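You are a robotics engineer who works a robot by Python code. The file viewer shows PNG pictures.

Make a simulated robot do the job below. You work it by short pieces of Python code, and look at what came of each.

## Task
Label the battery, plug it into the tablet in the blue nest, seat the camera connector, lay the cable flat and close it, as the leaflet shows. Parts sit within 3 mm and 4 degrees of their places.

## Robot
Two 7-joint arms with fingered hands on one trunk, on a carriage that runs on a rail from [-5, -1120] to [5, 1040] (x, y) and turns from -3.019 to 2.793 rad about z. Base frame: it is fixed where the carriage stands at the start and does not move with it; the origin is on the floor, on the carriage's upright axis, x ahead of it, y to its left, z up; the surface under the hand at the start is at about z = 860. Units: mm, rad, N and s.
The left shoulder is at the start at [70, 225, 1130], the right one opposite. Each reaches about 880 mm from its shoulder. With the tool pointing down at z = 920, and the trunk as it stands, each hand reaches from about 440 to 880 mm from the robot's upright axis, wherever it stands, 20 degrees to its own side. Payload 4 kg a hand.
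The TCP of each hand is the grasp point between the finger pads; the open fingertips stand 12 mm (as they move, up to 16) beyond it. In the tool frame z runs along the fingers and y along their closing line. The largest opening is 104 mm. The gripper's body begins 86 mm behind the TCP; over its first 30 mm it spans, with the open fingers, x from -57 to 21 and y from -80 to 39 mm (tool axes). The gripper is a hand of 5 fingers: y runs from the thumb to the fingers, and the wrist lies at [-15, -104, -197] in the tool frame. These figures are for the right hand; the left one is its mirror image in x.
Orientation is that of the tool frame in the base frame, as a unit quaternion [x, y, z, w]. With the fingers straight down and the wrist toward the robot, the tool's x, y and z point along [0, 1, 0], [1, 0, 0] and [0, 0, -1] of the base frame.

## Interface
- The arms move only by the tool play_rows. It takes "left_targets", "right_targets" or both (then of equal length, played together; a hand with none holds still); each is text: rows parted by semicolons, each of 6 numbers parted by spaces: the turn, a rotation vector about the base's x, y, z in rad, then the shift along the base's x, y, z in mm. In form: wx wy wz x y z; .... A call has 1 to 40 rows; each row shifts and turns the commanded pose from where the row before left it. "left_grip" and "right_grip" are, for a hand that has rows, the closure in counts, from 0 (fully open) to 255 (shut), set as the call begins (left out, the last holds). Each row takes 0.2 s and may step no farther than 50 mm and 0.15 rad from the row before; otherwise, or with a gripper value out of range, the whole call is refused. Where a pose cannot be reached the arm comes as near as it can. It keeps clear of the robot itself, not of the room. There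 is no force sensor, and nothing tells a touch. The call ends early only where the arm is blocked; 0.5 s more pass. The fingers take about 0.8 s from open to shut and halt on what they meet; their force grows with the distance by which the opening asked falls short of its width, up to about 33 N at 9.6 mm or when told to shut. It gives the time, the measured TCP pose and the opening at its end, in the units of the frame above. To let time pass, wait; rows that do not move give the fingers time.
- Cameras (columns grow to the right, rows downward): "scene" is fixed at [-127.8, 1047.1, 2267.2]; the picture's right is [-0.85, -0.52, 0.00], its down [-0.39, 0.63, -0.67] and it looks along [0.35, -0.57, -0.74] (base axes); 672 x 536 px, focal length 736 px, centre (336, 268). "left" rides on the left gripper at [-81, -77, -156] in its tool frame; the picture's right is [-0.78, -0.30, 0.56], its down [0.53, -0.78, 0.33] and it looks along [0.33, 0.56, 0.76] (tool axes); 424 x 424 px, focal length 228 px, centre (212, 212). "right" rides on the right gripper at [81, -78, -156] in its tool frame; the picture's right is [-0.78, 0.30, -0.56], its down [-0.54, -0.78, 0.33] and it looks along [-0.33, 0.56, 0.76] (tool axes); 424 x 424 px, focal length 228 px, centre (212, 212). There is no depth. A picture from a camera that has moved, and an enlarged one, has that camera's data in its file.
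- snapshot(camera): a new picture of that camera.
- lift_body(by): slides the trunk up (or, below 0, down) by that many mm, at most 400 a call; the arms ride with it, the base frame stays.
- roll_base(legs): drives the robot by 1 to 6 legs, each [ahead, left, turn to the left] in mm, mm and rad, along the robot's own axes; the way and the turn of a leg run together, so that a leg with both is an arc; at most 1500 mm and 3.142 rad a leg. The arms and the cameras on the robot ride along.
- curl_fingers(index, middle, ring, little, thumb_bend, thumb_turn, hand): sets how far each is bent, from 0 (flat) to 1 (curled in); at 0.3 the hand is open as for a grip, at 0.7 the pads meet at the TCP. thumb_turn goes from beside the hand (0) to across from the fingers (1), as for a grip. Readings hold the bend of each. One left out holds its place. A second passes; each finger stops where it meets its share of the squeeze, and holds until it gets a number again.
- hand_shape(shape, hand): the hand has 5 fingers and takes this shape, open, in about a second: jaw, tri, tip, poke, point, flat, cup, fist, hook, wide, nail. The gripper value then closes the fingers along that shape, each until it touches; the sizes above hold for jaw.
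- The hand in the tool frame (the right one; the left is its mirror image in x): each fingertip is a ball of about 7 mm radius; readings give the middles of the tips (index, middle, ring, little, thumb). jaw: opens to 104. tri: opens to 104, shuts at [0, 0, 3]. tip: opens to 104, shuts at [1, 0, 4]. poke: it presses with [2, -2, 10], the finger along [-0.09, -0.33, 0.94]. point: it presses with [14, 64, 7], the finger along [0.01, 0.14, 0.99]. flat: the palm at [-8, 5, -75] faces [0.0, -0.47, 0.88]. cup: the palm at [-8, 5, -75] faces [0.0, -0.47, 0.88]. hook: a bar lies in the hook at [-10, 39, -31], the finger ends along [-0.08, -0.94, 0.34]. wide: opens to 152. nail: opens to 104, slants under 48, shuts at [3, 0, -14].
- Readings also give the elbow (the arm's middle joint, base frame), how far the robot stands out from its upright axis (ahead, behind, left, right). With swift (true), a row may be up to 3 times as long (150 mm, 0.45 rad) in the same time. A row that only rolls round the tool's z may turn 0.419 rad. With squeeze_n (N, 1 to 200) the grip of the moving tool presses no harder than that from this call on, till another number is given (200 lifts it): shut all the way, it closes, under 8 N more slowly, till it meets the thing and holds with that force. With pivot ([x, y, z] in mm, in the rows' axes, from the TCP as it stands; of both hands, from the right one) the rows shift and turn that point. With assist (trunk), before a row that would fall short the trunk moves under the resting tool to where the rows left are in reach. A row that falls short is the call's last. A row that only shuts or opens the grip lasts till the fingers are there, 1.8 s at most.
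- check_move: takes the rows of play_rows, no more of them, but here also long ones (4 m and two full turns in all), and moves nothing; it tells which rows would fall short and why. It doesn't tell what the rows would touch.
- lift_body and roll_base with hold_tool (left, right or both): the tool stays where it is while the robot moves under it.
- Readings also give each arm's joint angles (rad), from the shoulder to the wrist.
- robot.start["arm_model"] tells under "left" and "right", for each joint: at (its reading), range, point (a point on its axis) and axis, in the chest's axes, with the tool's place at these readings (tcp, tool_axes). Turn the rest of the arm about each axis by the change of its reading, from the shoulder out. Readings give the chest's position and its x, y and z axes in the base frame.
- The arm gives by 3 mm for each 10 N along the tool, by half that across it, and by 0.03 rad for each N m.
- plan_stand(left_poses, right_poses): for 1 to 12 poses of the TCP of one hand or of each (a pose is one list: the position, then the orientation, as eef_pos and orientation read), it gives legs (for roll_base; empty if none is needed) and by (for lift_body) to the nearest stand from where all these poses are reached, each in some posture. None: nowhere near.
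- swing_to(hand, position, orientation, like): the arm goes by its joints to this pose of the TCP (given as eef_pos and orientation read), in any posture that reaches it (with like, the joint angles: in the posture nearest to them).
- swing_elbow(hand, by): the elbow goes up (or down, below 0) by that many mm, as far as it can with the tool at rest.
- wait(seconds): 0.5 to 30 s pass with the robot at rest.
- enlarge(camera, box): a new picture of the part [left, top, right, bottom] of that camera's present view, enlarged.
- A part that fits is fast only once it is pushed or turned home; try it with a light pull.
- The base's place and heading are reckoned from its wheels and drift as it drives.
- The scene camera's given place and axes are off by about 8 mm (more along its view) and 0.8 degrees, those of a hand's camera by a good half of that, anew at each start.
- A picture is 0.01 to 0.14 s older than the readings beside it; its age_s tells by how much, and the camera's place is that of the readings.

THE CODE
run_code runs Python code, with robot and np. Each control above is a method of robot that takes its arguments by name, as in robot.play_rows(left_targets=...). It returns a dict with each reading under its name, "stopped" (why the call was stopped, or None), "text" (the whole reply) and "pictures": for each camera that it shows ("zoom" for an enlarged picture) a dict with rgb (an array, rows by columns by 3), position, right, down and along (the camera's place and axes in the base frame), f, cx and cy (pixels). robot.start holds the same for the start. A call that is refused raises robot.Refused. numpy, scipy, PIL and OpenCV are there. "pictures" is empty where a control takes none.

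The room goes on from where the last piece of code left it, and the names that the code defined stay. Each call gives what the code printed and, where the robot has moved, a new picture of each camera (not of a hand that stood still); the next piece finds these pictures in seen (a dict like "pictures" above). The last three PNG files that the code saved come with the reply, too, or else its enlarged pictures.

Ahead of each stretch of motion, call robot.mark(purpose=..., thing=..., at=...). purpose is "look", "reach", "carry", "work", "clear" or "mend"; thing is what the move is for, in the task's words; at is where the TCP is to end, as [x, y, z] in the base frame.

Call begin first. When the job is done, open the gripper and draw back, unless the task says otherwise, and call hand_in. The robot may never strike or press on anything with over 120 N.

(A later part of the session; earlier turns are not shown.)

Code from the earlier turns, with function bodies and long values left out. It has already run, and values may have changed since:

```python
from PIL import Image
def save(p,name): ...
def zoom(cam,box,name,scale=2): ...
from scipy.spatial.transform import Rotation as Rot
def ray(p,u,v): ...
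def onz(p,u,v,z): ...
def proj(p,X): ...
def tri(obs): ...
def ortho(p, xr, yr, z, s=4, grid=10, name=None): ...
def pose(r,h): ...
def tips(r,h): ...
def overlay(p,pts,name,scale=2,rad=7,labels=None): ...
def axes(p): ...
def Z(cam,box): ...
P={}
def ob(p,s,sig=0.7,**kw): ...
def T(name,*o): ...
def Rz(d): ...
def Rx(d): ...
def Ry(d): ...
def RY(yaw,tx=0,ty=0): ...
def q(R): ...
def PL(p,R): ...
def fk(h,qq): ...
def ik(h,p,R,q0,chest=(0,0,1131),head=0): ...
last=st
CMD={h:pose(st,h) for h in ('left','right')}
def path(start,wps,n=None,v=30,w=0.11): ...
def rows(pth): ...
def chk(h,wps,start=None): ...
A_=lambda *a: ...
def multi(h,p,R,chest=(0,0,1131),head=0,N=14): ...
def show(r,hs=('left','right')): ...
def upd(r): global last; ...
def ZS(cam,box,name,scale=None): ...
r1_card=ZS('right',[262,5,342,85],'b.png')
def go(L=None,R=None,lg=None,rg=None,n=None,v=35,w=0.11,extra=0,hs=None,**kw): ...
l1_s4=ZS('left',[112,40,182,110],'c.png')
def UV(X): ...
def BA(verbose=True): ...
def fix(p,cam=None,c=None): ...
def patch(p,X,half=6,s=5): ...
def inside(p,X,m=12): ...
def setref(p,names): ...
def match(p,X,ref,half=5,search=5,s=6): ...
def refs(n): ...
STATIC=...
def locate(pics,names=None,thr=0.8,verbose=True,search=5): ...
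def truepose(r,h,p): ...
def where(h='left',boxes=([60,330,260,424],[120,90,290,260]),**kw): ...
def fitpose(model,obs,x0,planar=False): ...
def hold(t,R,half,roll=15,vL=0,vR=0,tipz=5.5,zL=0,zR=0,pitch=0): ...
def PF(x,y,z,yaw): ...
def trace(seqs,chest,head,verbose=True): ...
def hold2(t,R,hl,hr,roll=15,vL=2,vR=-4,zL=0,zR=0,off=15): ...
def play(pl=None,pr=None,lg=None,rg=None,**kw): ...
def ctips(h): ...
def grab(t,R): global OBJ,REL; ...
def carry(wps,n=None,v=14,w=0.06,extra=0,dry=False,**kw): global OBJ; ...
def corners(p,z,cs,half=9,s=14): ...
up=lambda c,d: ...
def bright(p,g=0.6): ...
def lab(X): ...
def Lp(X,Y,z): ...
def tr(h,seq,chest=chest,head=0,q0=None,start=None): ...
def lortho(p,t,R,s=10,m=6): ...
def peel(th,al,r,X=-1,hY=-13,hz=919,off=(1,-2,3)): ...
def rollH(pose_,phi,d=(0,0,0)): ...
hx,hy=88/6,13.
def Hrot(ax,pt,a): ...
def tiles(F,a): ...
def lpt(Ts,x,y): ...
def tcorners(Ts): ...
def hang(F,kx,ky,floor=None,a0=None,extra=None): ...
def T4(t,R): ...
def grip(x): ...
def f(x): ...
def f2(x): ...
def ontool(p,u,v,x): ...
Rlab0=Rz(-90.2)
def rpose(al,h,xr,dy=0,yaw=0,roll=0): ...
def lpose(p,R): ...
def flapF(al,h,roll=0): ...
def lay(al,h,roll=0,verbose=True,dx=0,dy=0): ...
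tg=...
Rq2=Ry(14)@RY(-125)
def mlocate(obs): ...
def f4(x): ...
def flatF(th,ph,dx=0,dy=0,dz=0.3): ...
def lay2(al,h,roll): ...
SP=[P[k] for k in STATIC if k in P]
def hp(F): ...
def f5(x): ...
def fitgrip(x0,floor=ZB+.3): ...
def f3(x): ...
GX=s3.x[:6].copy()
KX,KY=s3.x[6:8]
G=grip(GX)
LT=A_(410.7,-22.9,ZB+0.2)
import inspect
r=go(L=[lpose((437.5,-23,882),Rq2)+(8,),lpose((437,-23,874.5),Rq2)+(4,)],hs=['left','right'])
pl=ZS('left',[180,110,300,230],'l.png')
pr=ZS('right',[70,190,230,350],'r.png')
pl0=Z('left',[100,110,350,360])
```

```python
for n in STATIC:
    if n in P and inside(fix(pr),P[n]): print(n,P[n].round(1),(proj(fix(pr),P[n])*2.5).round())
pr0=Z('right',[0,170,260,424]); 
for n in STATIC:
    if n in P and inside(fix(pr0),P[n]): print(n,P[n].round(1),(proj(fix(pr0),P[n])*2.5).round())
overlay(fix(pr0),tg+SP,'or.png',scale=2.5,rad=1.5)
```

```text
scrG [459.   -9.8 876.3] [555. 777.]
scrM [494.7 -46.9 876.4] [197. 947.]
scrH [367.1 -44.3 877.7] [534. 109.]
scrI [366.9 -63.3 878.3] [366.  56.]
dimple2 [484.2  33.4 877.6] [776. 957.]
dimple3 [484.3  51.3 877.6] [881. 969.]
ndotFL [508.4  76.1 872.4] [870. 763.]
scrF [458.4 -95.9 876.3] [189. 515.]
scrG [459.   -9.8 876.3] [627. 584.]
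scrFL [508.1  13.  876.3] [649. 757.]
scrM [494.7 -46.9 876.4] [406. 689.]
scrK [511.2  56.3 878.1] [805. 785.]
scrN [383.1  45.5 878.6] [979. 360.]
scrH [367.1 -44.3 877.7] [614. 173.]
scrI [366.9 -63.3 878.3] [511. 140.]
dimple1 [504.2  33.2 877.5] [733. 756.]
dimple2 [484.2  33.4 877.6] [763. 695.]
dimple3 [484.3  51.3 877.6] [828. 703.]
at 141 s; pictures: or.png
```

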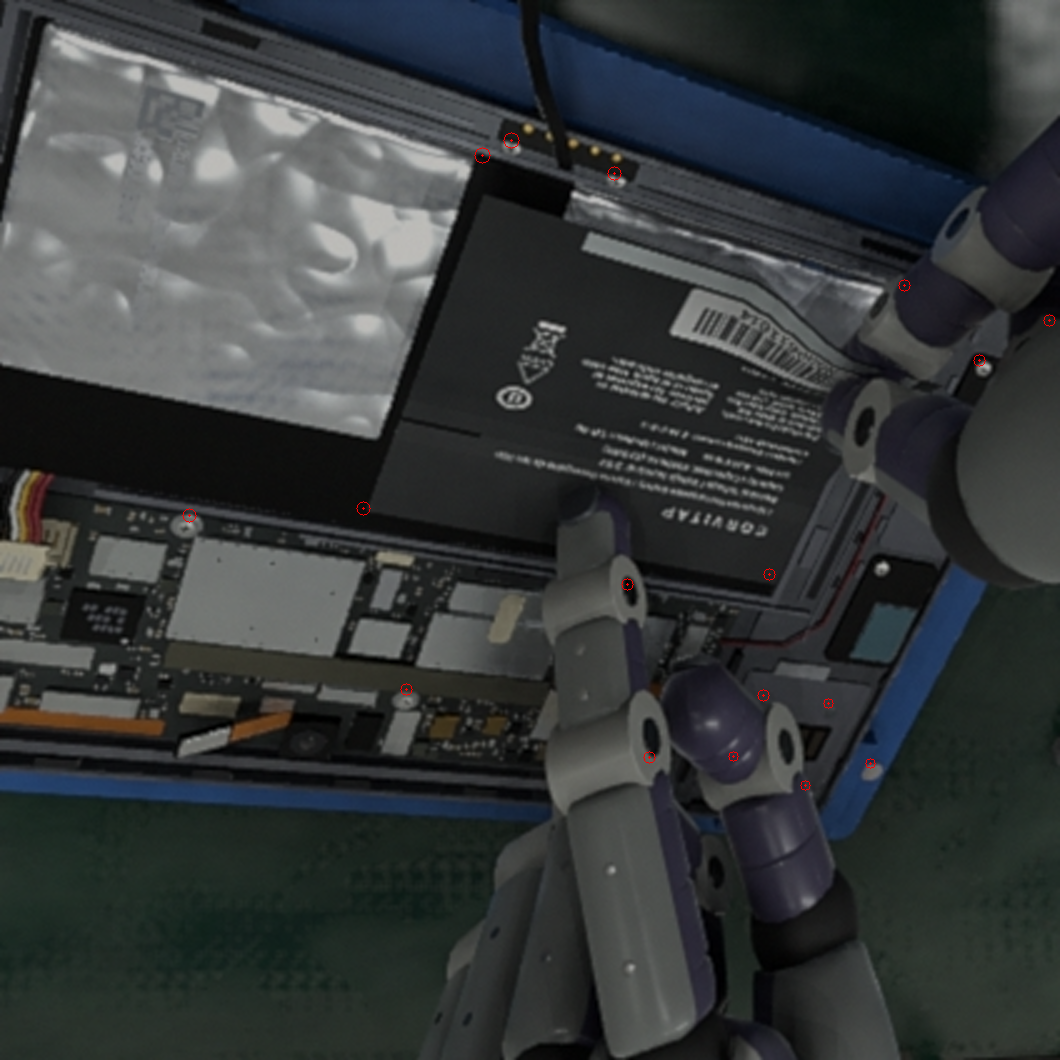

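```python
mlocate([(pr,2.5,{'scrM':(195,967),'scrH':(538,123),'scrI':(368,69),'dimple3':(883,985)}),(pr0,2.5,{'ndotFL':(872,772),'scrF':(187,526),'scrN':(983,368),'scrM':(405,701)})])
for nm,uv,z in [('FR',(135,655),878),('FL',(800,778),878),('batFL',(793,796),877.4),('hingeR',(191,508),878),('cellcorner',(153,540),877.4),('cellfront',(305,92),877.4),('batfar_r',(0,668),877.4)]:
    print(nm,onz(fix(pr),uv[0]/2.5,uv[1]/2.5,z))
b=bright(pr,2.0) if 'bright' in globals() else None
```

```text
[0.14 0.21 0.01] [-1.31 -1.16  0.98] [ 0.2 -0.5 -0.7 -0.4  0.4  0.3  0.6  0.1 -0.1  0.6 -0.5  0.1 -0.8  0.4  0.3 -0.2  0.4  0.6  0.  -0.9 -0.8  0.7]
FR [446.69 -66.53 878.  ]
FL [448.94  22.38 878.  ]
batFL [452.63  22.91 877.4 ]
hingeR [425.32 -65.94 878.  ]
cellcorner [430.96 -68.75 877.4 ]
cellfront [371.9  -68.72 877.4 ]
batfar_r [452.02 -80.16 877.4 ]
at 141 s; pictures: none, as the robot has not moved
```

```python
a=Z('right',[65,255,125,315]); b=Z('right',[165,275,225,335]); c=Z('left',[210,185,260,235])
for p,nm in ((a,'a.png'),(b,'b.png'),(c,'c.png')):
    im=Image.fromarray(bright(p,0.5)['rgb']); im.resize((im.width*2,im.height*2),Image.LANCZOS).save(nm); print(p['rgb'].shape)
```

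```text
(424, 424, 3)
(424, 424, 3)
(424, 424, 3)
at 141 s; pictures: a.png, b.png, c.png
```

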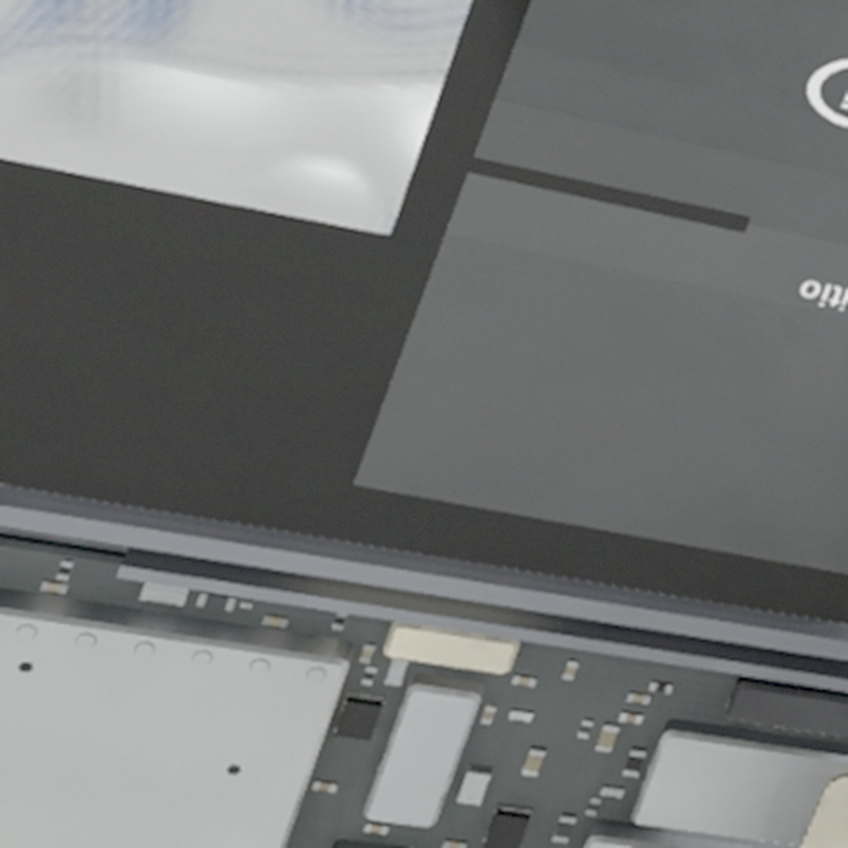

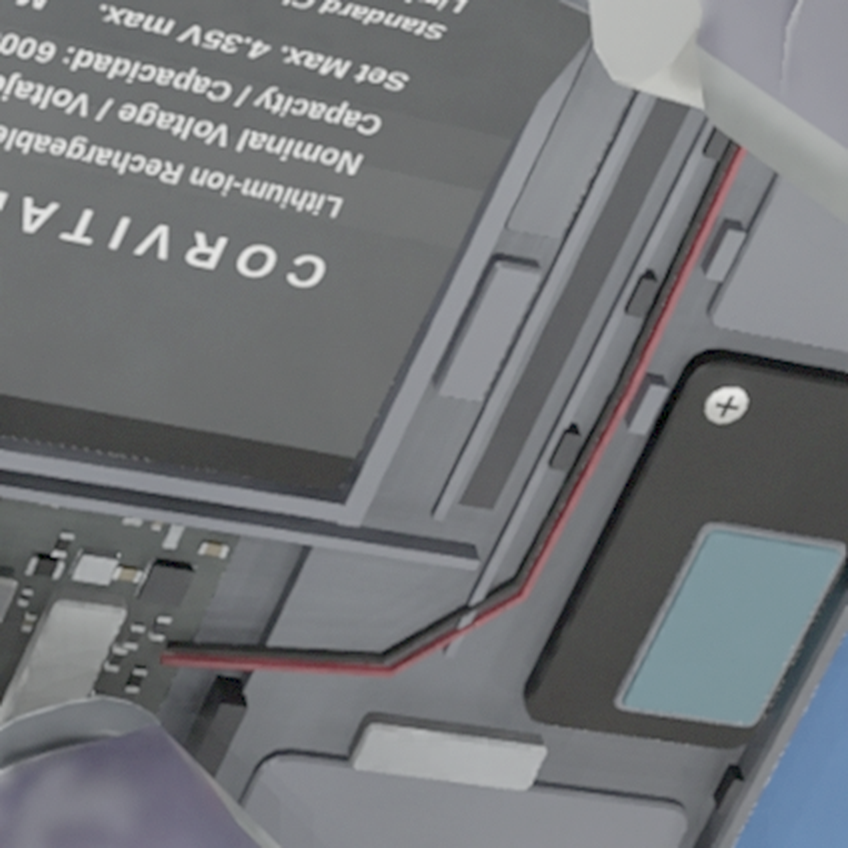

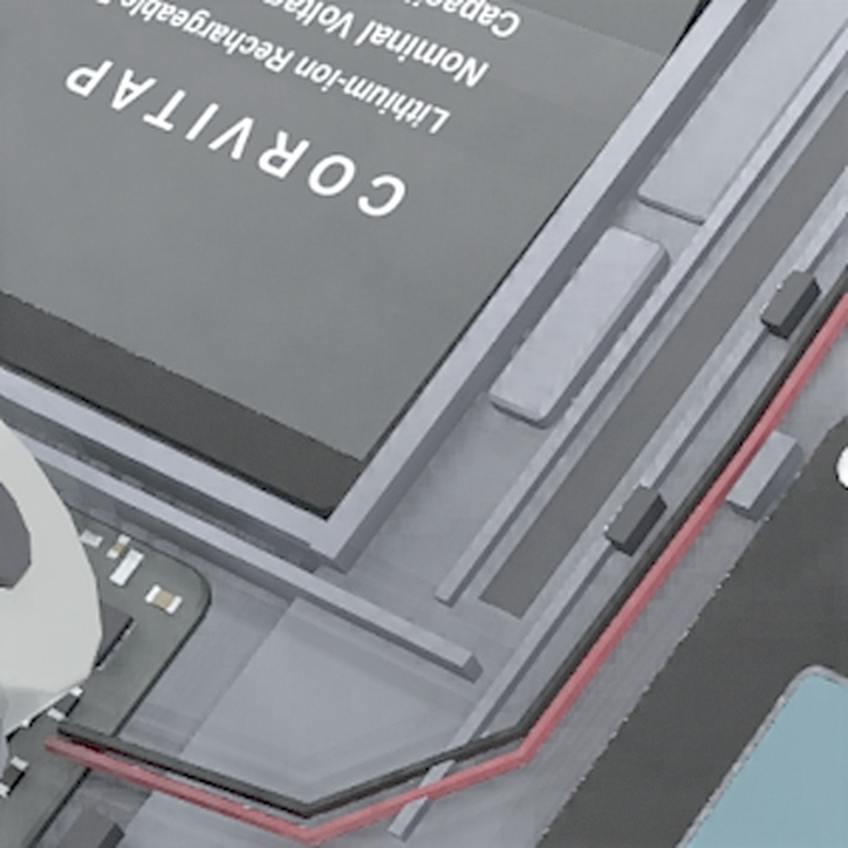

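```python
for p,nm,uv,z in [(a,'FR',(355,484),877.6),(a,'batfar',(335,542),877.4),(a,'batfar2',(848,622),877.4),(a,'labfar2',(848,575),877.6),(a,'cell',(391,236),877.4),(a,'labR',(468,172),877.5),(b,'FL',(354,459),877.6),(b,'bat',(338,499),877.4),(b,'labfar',(0,395),877.6),(b,'batfar',(0,437),877.4),(c,'FL',(360,461),877.6),(c,'bat',(326,510),877.4),(c,'labfar',(0,290),877.6),(c,'batfar',(0,352),877.4)]:
    print(nm,onz(fix(p),uv[0]/2,uv[1]/2,z))
print(LT,Rlab0)
```

```text
FR [447.41 -66.62 877.6 ]
batfar [451.64 -66.63 877.4 ]
batfar2 [451.58 -37.89 877.4 ]
labfar2 [448.12 -38.94 877.6 ]
cell [431.21 -69.01 877.4 ]
labR [426.22 -66.32 877.5 ]
FL [449.44  21.93 877.6 ]
bat [452.94  22.23 877.4 ]
labfar [448.91  -3.12 877.6 ]
batfar [452.23  -1.88 877.4 ]
FL [448.33  21.1  877.6 ]
bat [451.28  21.04 877.4 ]
labfar [447.77  -4.97 877.6 ]
batfar [450.86  -2.42 877.4 ]
[410.7 -22.9 877.6] [[-0.  1.  0.]
 [-1. -0. -0.]
 [-0.  0.  1.]]
at 141 s; pictures: none, as the robot has not moved
```

```python
import os,glob
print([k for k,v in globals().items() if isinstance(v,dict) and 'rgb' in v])
print(sorted(glob.glob('*.png'),key=os.path.getmtime)[:200])
s1=ZS('scene',[255,160,305,205],'s1.png')
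```

```text
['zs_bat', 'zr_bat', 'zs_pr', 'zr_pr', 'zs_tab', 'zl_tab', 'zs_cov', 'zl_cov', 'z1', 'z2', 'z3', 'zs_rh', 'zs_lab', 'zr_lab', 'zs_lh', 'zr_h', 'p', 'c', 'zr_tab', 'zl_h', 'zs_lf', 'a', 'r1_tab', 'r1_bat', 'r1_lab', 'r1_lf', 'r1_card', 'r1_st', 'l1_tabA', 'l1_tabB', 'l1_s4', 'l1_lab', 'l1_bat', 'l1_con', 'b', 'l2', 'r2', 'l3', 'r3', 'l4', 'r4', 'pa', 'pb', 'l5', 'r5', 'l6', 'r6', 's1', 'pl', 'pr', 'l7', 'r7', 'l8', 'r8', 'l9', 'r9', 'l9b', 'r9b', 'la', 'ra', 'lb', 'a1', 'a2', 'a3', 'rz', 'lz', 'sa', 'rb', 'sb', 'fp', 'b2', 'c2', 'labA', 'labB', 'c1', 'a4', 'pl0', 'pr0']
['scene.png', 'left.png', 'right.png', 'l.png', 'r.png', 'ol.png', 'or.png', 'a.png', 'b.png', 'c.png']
at 141 s; pictures: s1.png
```

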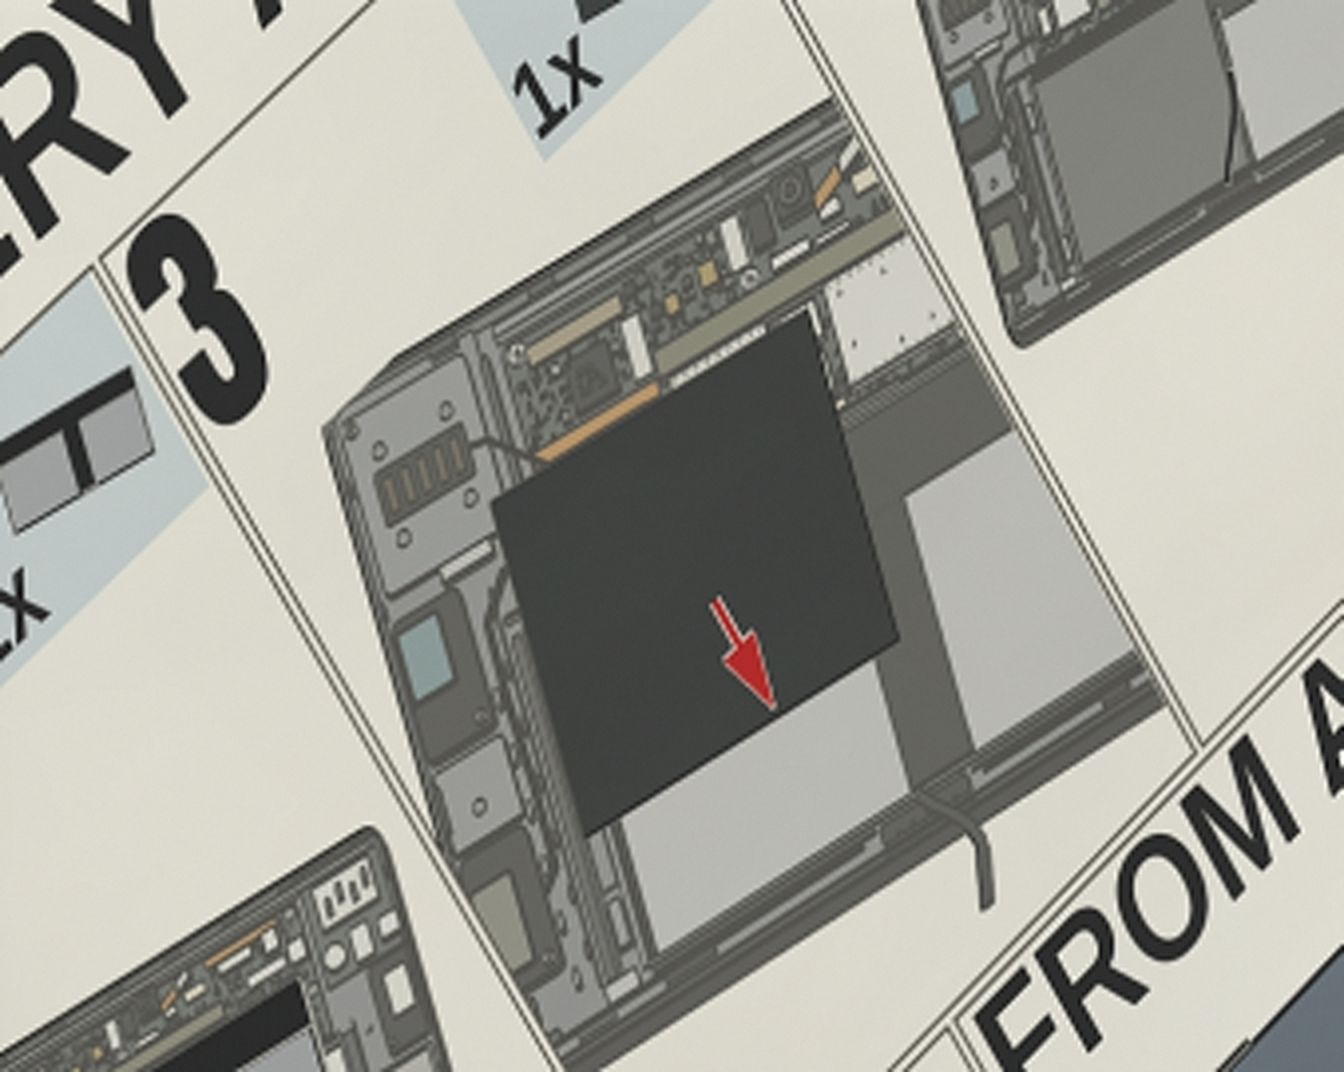

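```python
s2=ZS('scene',[285,146,317,176],'s2.png')
im=Image.fromarray(l1_s4['rgb']); im.resize((im.width*3,im.height*3),Image.LANCZOS).save('s4.png')
im=Image.fromarray(r1_card['rgb']); im.resize((im.width*3,im.height*3),Image.LANCZOS).save('card.png')
```

```text
at 141 s; pictures: s2.png, s4.png, card.png
```

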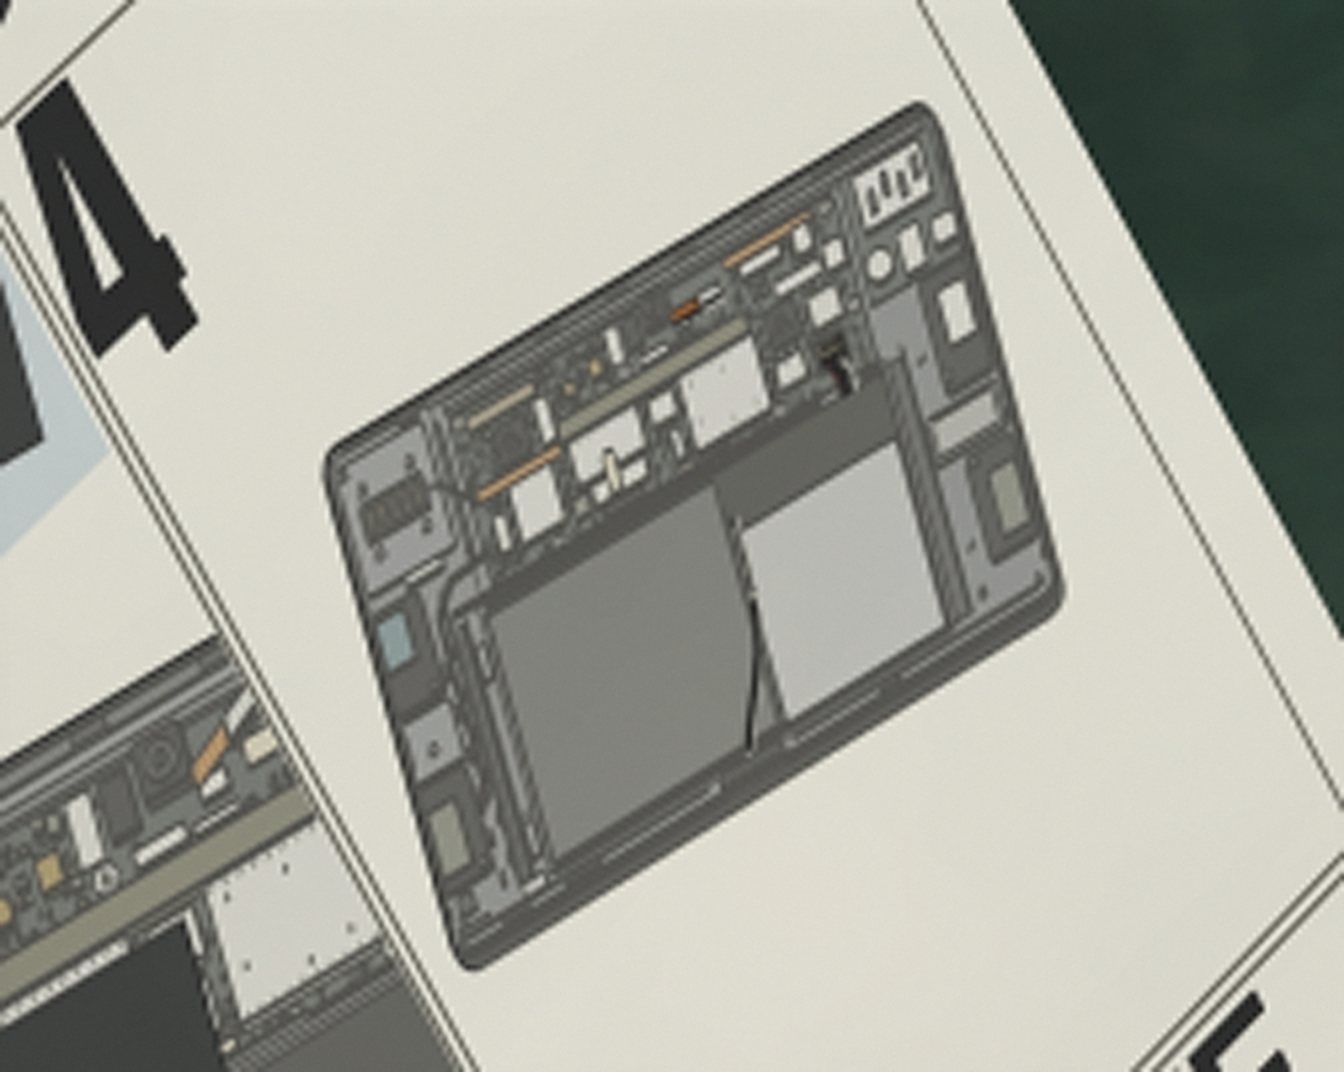

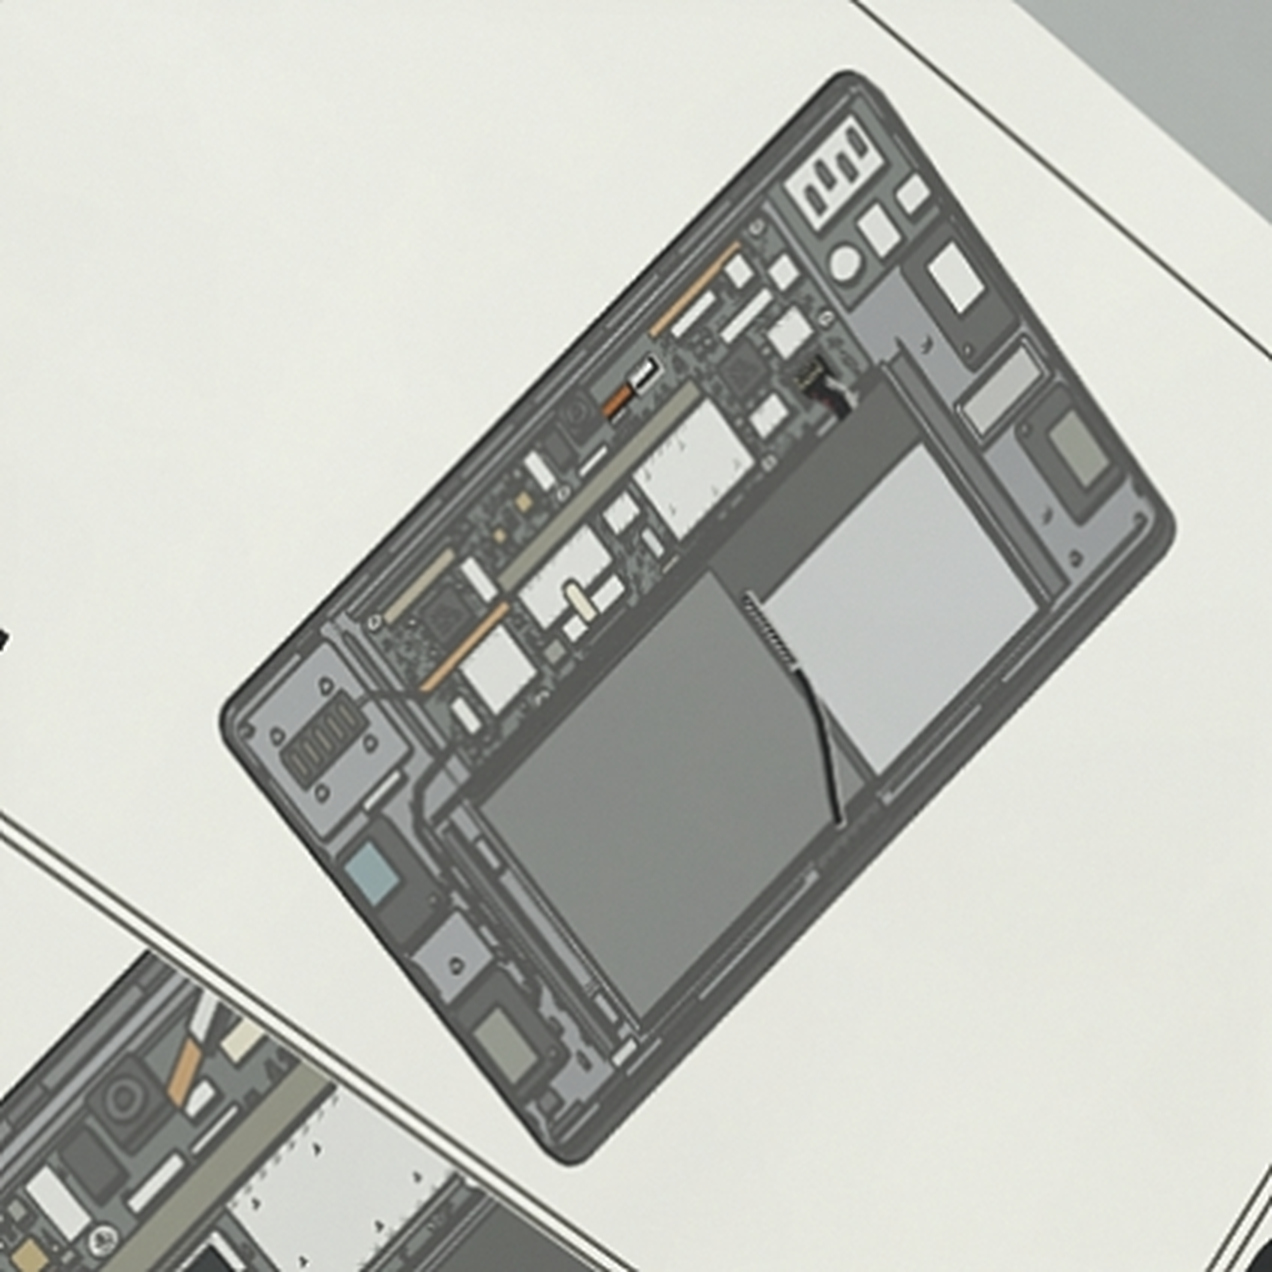

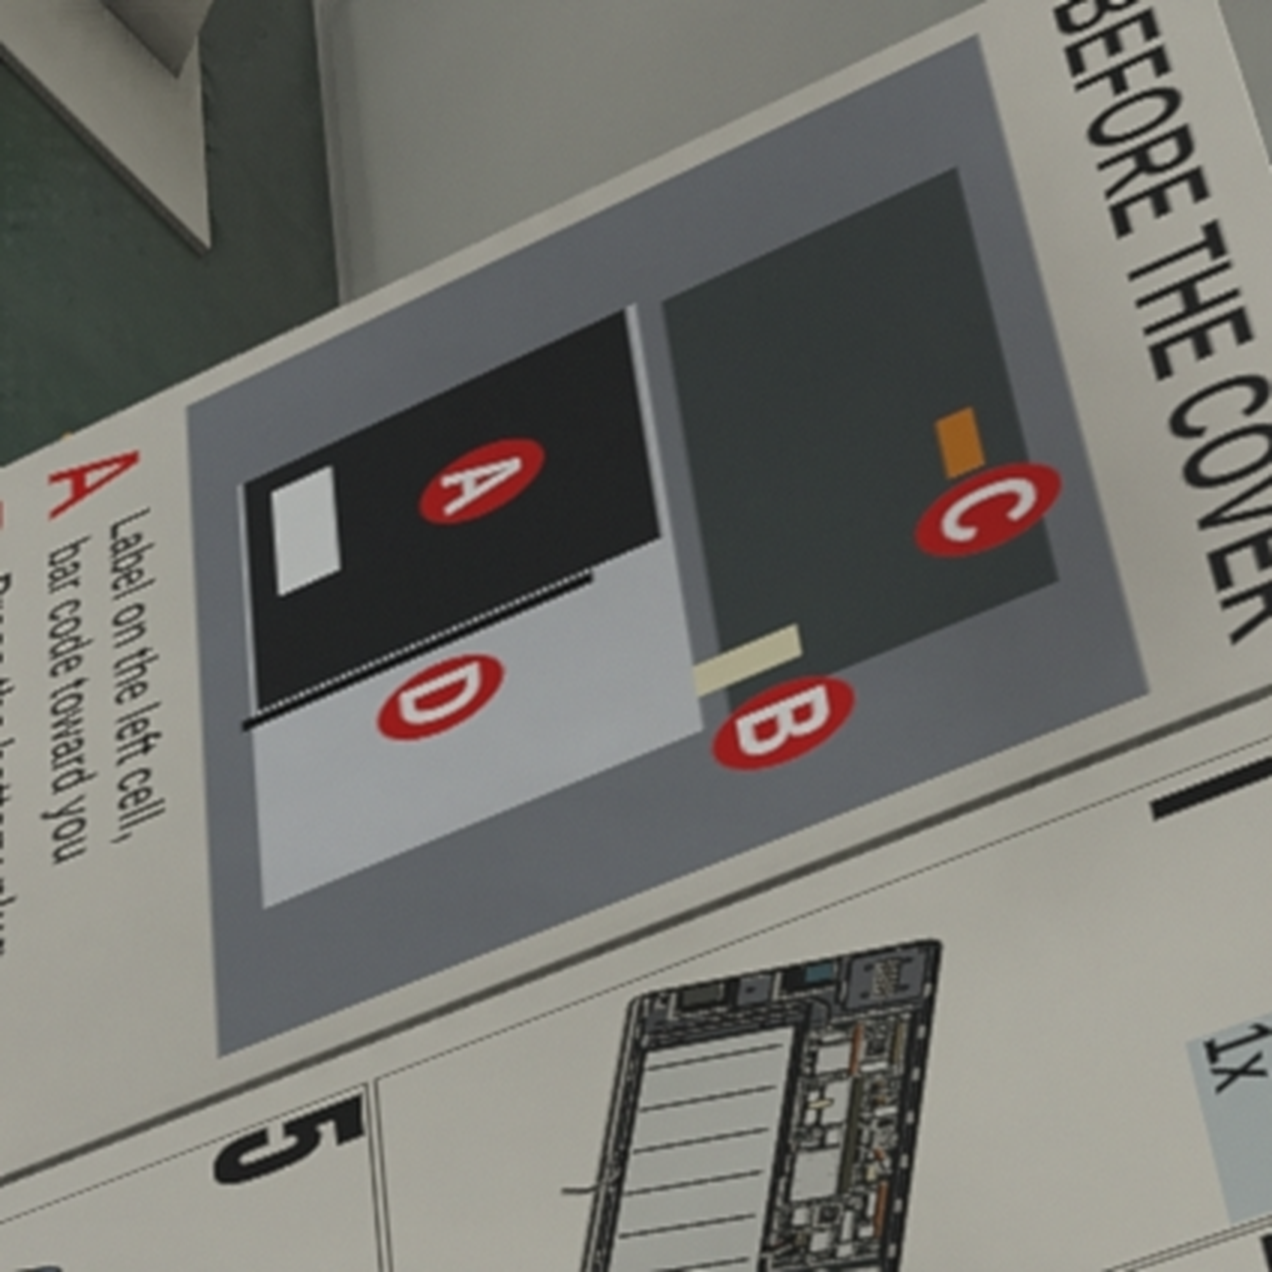

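```python
T('FRc',(pl,2.5,247,122),(pr,2.5,322,146)); T('strip1',(pl,2.5,344,141),(pr,2.5,493,205)); T('strip2',(pl,2.5,329,168),(pr,2.5,483,233)); T('bar1',(pl,2.5,456,199),(pr,2.5,665,295)); T('bar2',(pl,2.5,407,296),(pr,2.5,626,370)); T('ul',(pl,2.5,176,473),(pr,2.5,371,473)); T('bin',(pl,2.5,258,316),(pr,2.5,432,358))
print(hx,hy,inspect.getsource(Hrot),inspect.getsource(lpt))
LA=T4(LT+A_(-1.8,0.3,0),Rz(-0.6)@Rlab0)
def rearF(be,al): return LA@Hrot(0,A_(0,hy,0),np.radians(-be))@Hrot(0,A_(0,-hy,0),np.radians(-(al-be)))
for be,al in [(18.6,44),(16,44),(0,58)]:
    F=rearF(be,al); print(be,al,hp(F)[0],(F@A_(-44,-39,0,1))[:3],proj(fix(pl),(F@A_(-44,-39,0,1))[:3])*2.5,proj(fix(pl),(F@A_(-44,-13,0,1))[:3])*2.5,np.degrees(Rot.from_matrix(hp(F)[1]@CMD['right'][1].T).as_rotvec()))
print(truepose(last,'right',pr)[0],CMD['right'][0])
```

```text
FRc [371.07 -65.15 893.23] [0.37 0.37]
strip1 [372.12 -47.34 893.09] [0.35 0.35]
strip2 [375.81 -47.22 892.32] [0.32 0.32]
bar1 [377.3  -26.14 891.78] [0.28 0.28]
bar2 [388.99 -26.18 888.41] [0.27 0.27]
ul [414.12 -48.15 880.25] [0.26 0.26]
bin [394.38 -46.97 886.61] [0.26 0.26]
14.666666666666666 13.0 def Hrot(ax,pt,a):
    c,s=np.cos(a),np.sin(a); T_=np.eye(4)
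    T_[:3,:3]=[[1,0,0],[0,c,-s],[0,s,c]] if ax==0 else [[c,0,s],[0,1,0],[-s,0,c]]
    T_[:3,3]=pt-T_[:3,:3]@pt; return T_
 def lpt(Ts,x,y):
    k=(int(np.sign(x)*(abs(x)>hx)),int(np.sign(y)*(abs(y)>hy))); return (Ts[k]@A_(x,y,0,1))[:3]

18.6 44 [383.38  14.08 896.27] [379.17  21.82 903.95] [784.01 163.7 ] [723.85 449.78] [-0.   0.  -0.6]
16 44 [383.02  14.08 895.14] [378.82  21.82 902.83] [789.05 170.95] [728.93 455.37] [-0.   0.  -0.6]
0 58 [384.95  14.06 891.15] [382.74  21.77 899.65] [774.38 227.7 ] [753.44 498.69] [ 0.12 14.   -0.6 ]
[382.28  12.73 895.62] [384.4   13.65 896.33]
at 141 s; pictures: none, as the robot has not moved
```

```python
F0=rearF(18,44); H0=T4(CMD['right'][0],CMD['right'][1])
def viaF(F): Hd=F@np.linalg.inv(F0)@H0; return Hd[:3,3],Hd[:3,:3]
wps=[viaF(rearF(18*(1-s)+0.5*s,44+14*s)) for s in (0.33,0.66,1)]
print(wps[-1][0], wps[-1][0]+np.array(last['right_fingertips'])@wps[-1][1].T)
r=chk('right',wps)
```

```text
[386.11  13.63 891.42] [[385.63  11.65 886.65]
 [361.24  26.61 942.83]
 [364.85  43.52 949.88]
 [365.95  55.27 957.47]
 [392.13  12.11 892.66]]
every row is in reach
right fingertips at the last pose, as now bent (base frame): [[386.0, 12.0, 888.0], [362.0, 27.0, 944.0], [364.0, 43.0, 951.0], [367.0, 55.0, 957.0], [392.0, 12.0, 893.0]]
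at 141 s; pictures: scene
```

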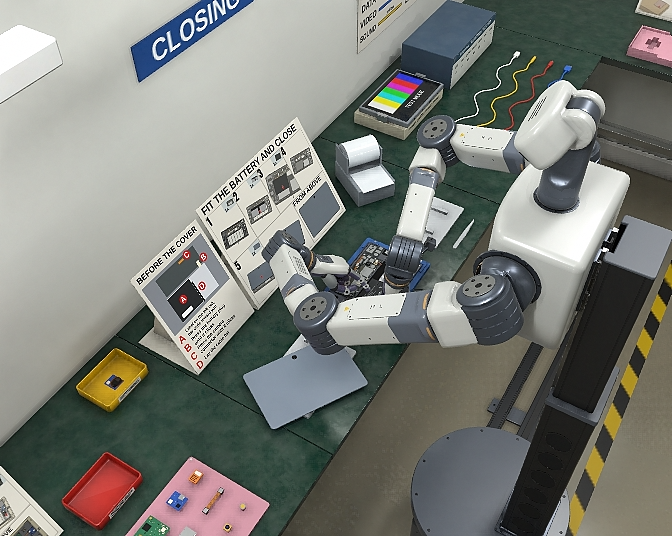

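```python
robot.mark(purpose='carry',thing='label',at=list(map(float,wps[-1][0])))
r=go(R=wps,n=7,hs=['left','right'])
pl=ZS('left',[180,110,300,230],'l.png')
pr=ZS('right',[70,190,230,350],'r.png')
print(r['chest axes'])
```

```text
rows 7
t 142.8 stopped None
left [484.   18.4 871.4] err [-0.12 -1.75  1.43] [-0.68  0.42 -0.36] gap 0.1 q [1.068, 0.251, -1.426, 0.97, 1.979, -1.454, -1.545] elbow [365.9, 293.4, 1134.7]
   tips [[-14.0, 63.1, 0.5], [10.5, -6.6, -56.3], [24.7, -9.9, -62.6], [37.1, -9.2, -66.9], [-16.8, 31.0, -26.1]] [0.29, 1.0, 1.0, 1.0, 1.0, 0.87]
right [385.6  13.8 892.7] err [-0.51  0.17  1.28] [-0.21  0.08 -0.05] gap 0.0 q [1.264, 0.246, -1.794, 1.826, 1.314, -1.3, -1.264] elbow [387.8, -287.6, 1186.7]
   tips [[2.2, 2.3, 4.1], [-8.0, -1.6, -58.0], [-25.5, -4.1, -64.0], [-37.4, -6.0, -71.2], [-0.1, -6.0, 2.0]] [0.7, 1.0, 1.0, 1.0, 0.7, 1.0]
[[1.0, -0.0001, 0.0005], [0.0001, 1.0, 0.0], [-0.0005, 0.0, 1.0]]
at 143 s; pictures: scene, right, l.png, r.png
```

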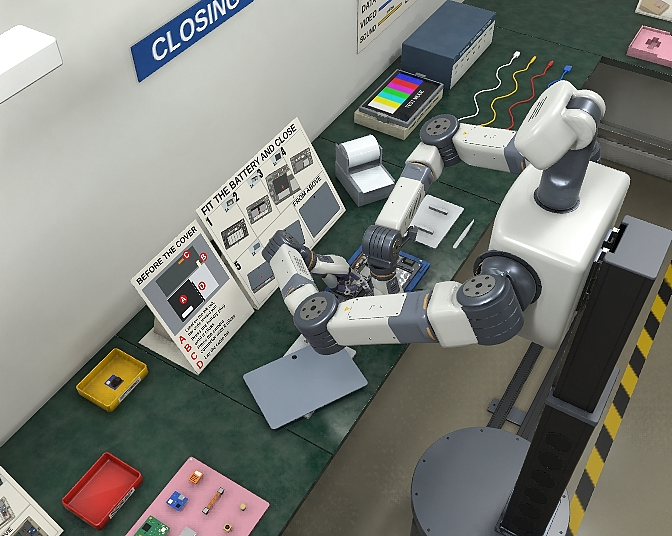

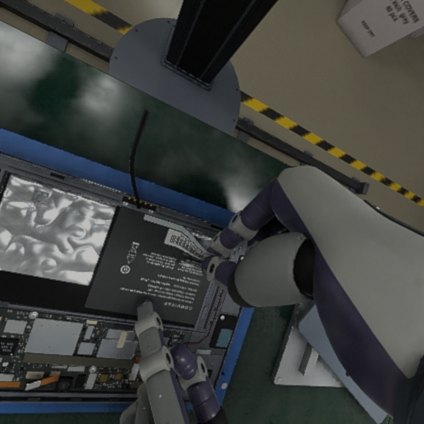

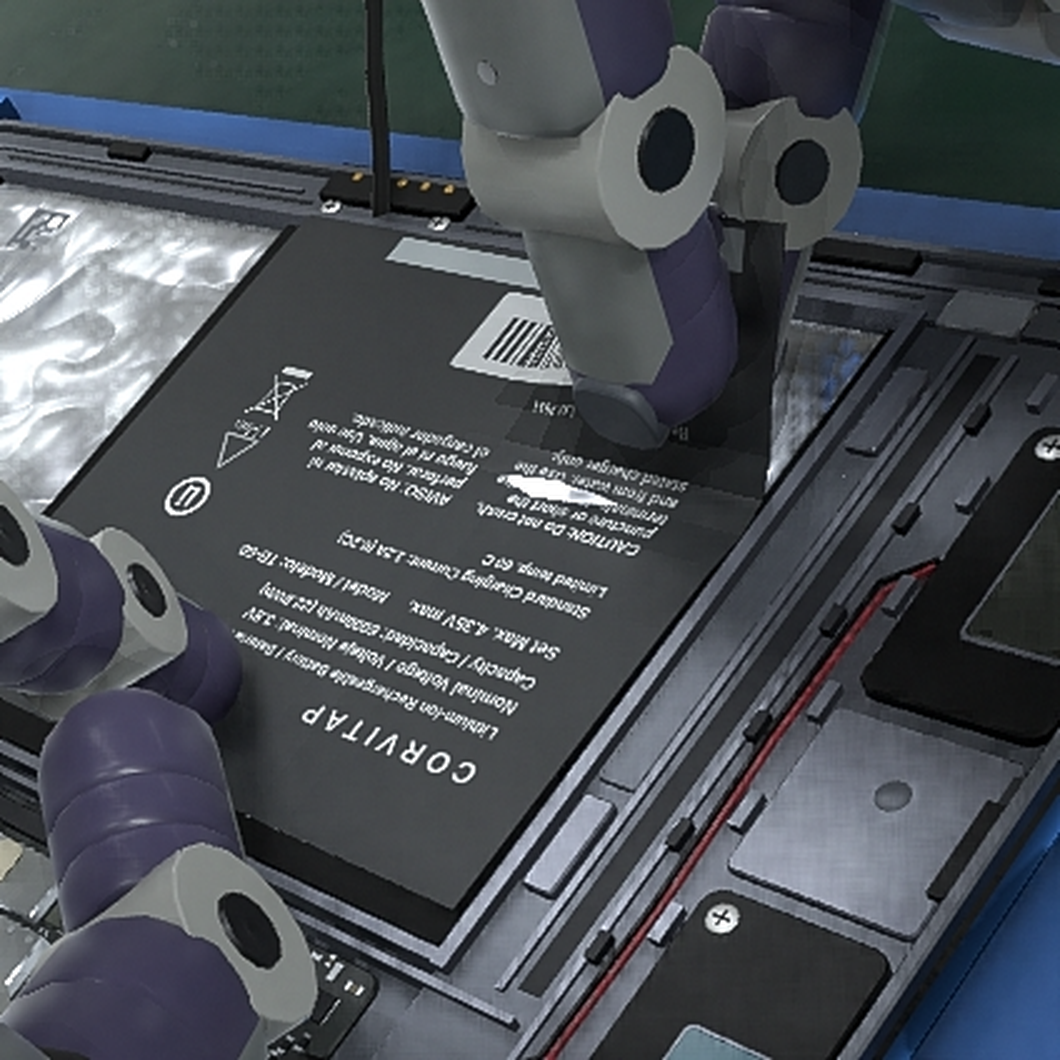

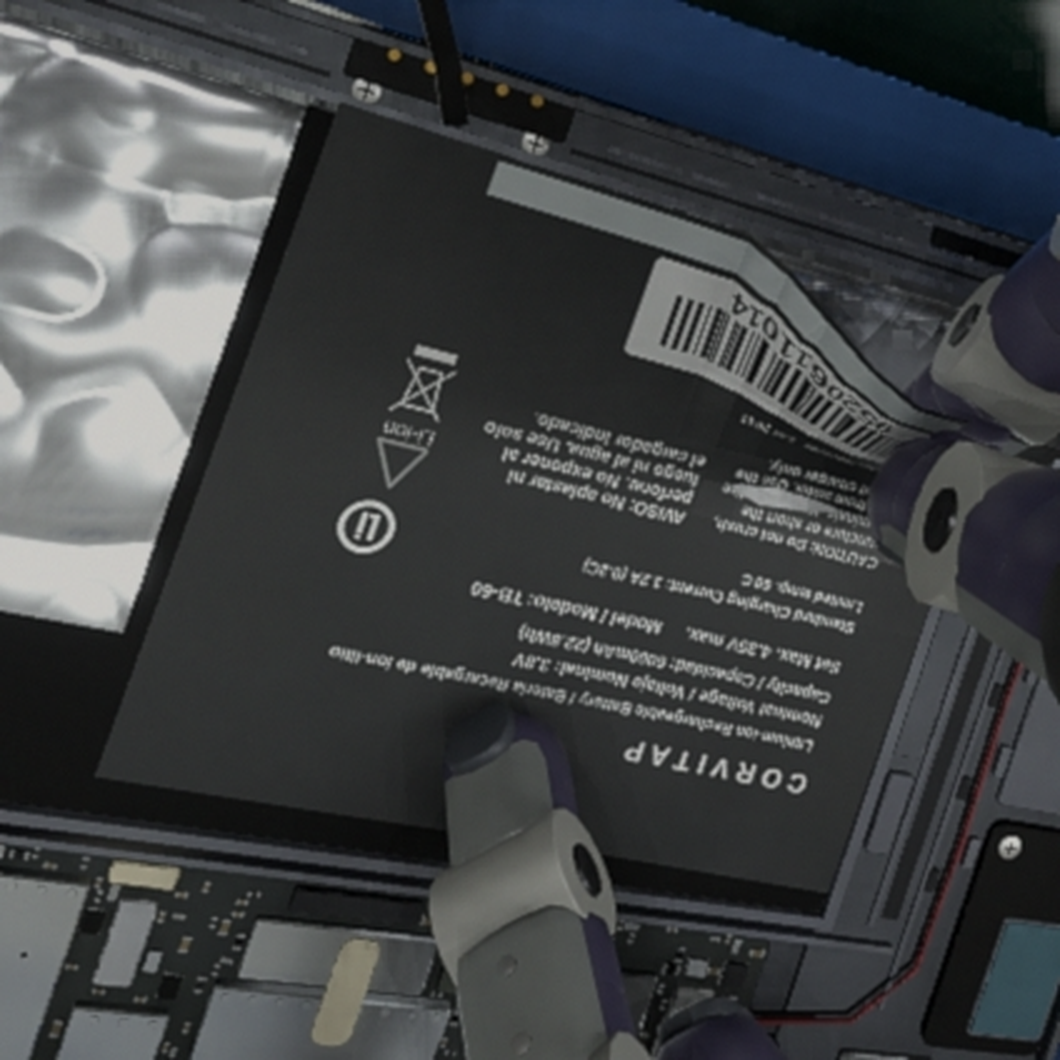

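```python
a=Z('right',[60,275,120,335]); b=Z('right',[165,290,225,350]); c=Z('left',[210,185,260,235])
for p,nm in ((a,'a.png'),(b,'b.png'),(c,'c.png')):
    im=Image.fromarray(bright(p,0.5)['rgb']); im.resize((im.width*2,im.height*2),Image.LANCZOS).save(nm)
```

```text
at 143 s; pictures: a.png, b.png, c.png
```

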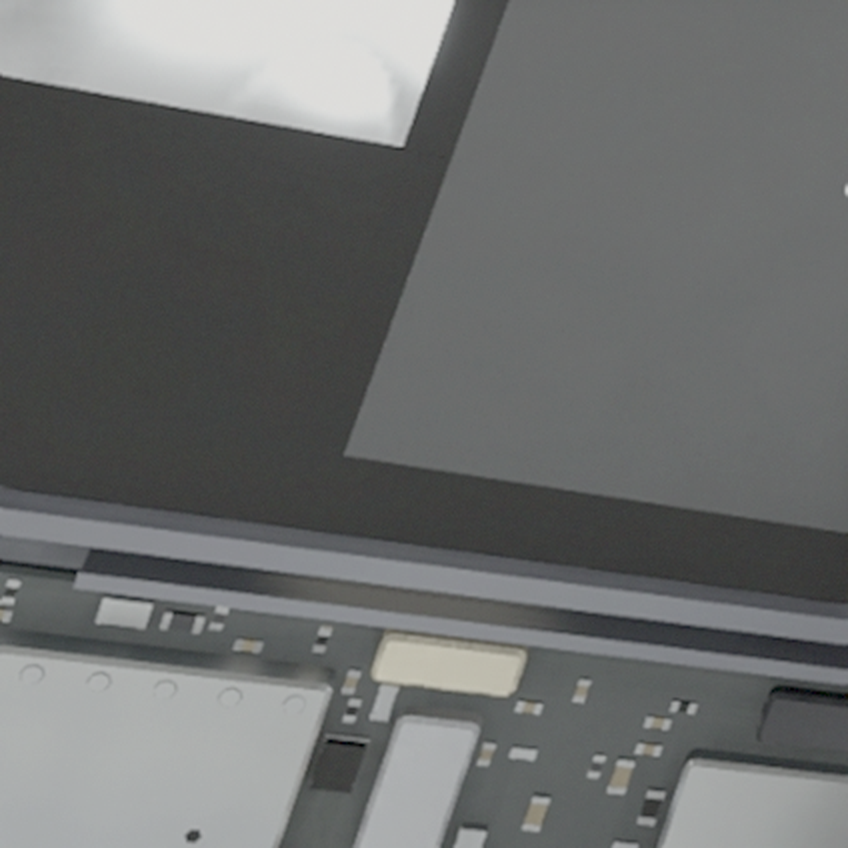

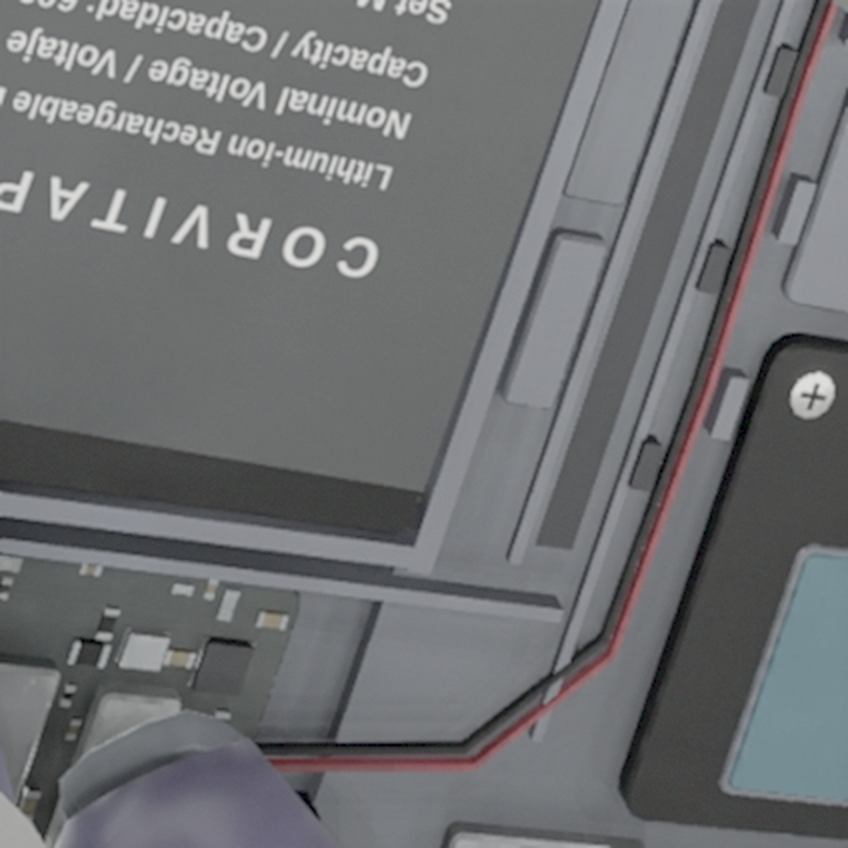

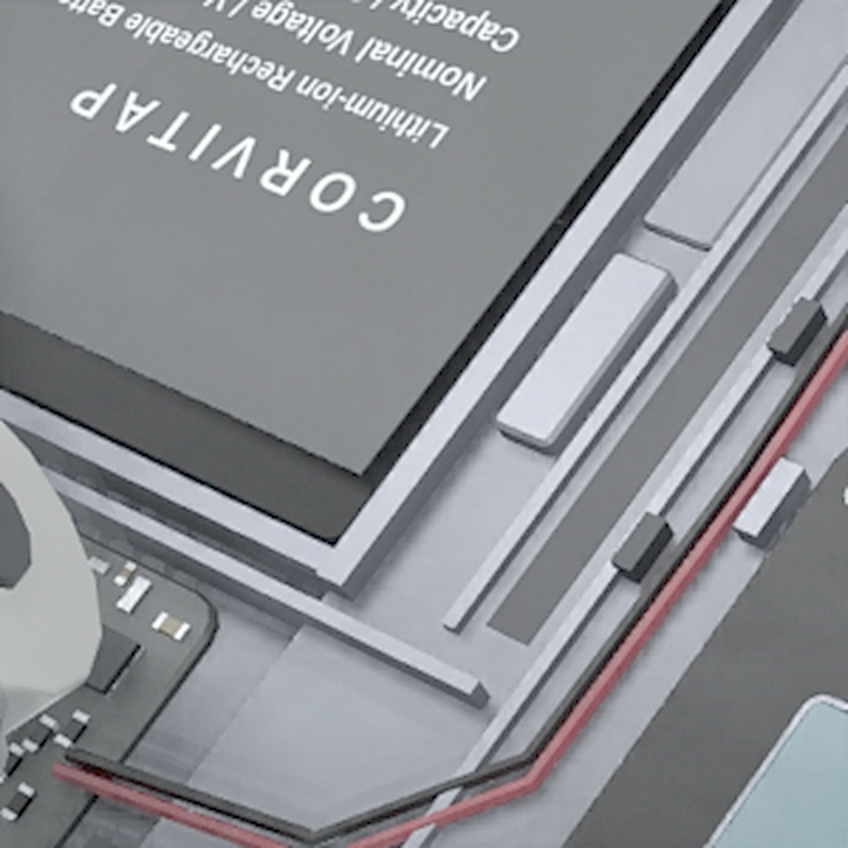

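```python
for p,nm,uv,z in [(a,'FR',(345,455),877.6),(a,'batfar',(322,531),877.4),(a,'batfar2',(848,603),877.4),(a,'labfar2',(848,533),877.6),(a,'cell',(404,148),877.4),(a,'labR',(456,140),877.6),(b,'FL',(423,492),877.6),(b,'bat',(410,533),877.4),(b,'labfar',(0,421),877.6),(b,'batfar',(0,478),877.4),(c,'FL',(362,475),877.6),(c,'bat',(335,535),877.4),(c,'labfar',(0,310),877.6),(c,'batfar',(0,380),877.4)]:
    print(nm,onz(fix(p),uv[0]/2,uv[1]/2,z))
for nm,uv in {'NR':(341,101),'cellNR':(306,108),'FR':(95,775)}.items(): print(nm,onz(fix(pr),uv[0]/2.5,uv[1]/2.5,877.6))
```

```text
FR [449.37 -67.44 877.6 ]
batfar [453.59 -67.3  877.4 ]
batfar2 [453.81 -40.75 877.4 ]
labfar2 [449.85 -41.99 877.6 ]
cell [433.14 -69.54 877.4 ]
labR [432.18 -67.31 877.6 ]
FL [451.49  22.27 877.6 ]
bat [454.26  22.43 877.4 ]
labfar [450.63  -5.41 877.6 ]
batfar [454.11  -4.19 877.4 ]
FL [448.77  19.39 877.6 ]
bat [452.1   20.07 877.4 ]
labfar [448.6  -6.8 877.6]
batfar [452.1   -3.88 877.4 ]
NR [370.21 -66.09 877.6 ]
cellNR [372.07 -69.26 877.6 ]
FR [449.21 -67.53 877.6 ]
at 143 s; pictures: none, as the robot has not moved
```

```python
robot.mark(purpose='work',thing='label',at=list(map(float,lpose((425,7,874),Rq2)[0])))
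r=go(L=[lpose((430,-23,875.8),Rq2)+(8,),lpose((415,-21,875.8),Rq2)+(10,),lpose((416,-5,875.8),Rq2)+(10,),lpose((424,7,875.5),Rq2)+(10,),lpose((425,8,873.5),Rq2)+(4,)],hs=['left','right'])
pl=ZS('left',[160,110,300,250],'l.png')
pr=ZS('right',[70,190,250,370],'r.png')
print(r['chest axes'])
```

```text
rows 9
t 145.1 stopped None
left [470.7  49.8 872.3] err [-1.42 -1.35  3.33] [-0.49  0.24 -0.28] gap 0.1 q [1.044, 0.358, -1.41, 1.098, 1.962, -1.449, -1.524] elbow [352.8, 324.7, 1131.2]
   tips [[-13.3, 63.7, 0.5], [10.5, -6.6, -56.3], [24.7, -9.9, -62.6], [37.1, -9.2, -66.9], [-16.8, 31.0, -26.1]] [0.27, 1.0, 1.0, 1.0, 1.0, 0.87]
right [385.5  14.1 892.4] err [-0.61  0.47  0.98] [-0.23  0.06  0.02] gap 0.0 q [1.264, 0.246, -1.794, 1.826, 1.314, -1.3, -1.262] elbow [387.8, -287.6, 1186.7]
   tips [[2.2, 2.3, 4.1], [-8.0, -1.6, -58.0], [-25.5, -4.1, -64.0], [-37.4, -6.0, -71.2], [-0.1, -6.0, 2.0]] [0.7, 1.0, 1.0, 1.0, 0.7, 1.0]
[[1.0, 0.0, 0.0003], [0.0, 1.0, 0.0], [-0.0003, 0.0, 1.0]]
at 145 s; pictures: scene, left, l.png, r.png
```

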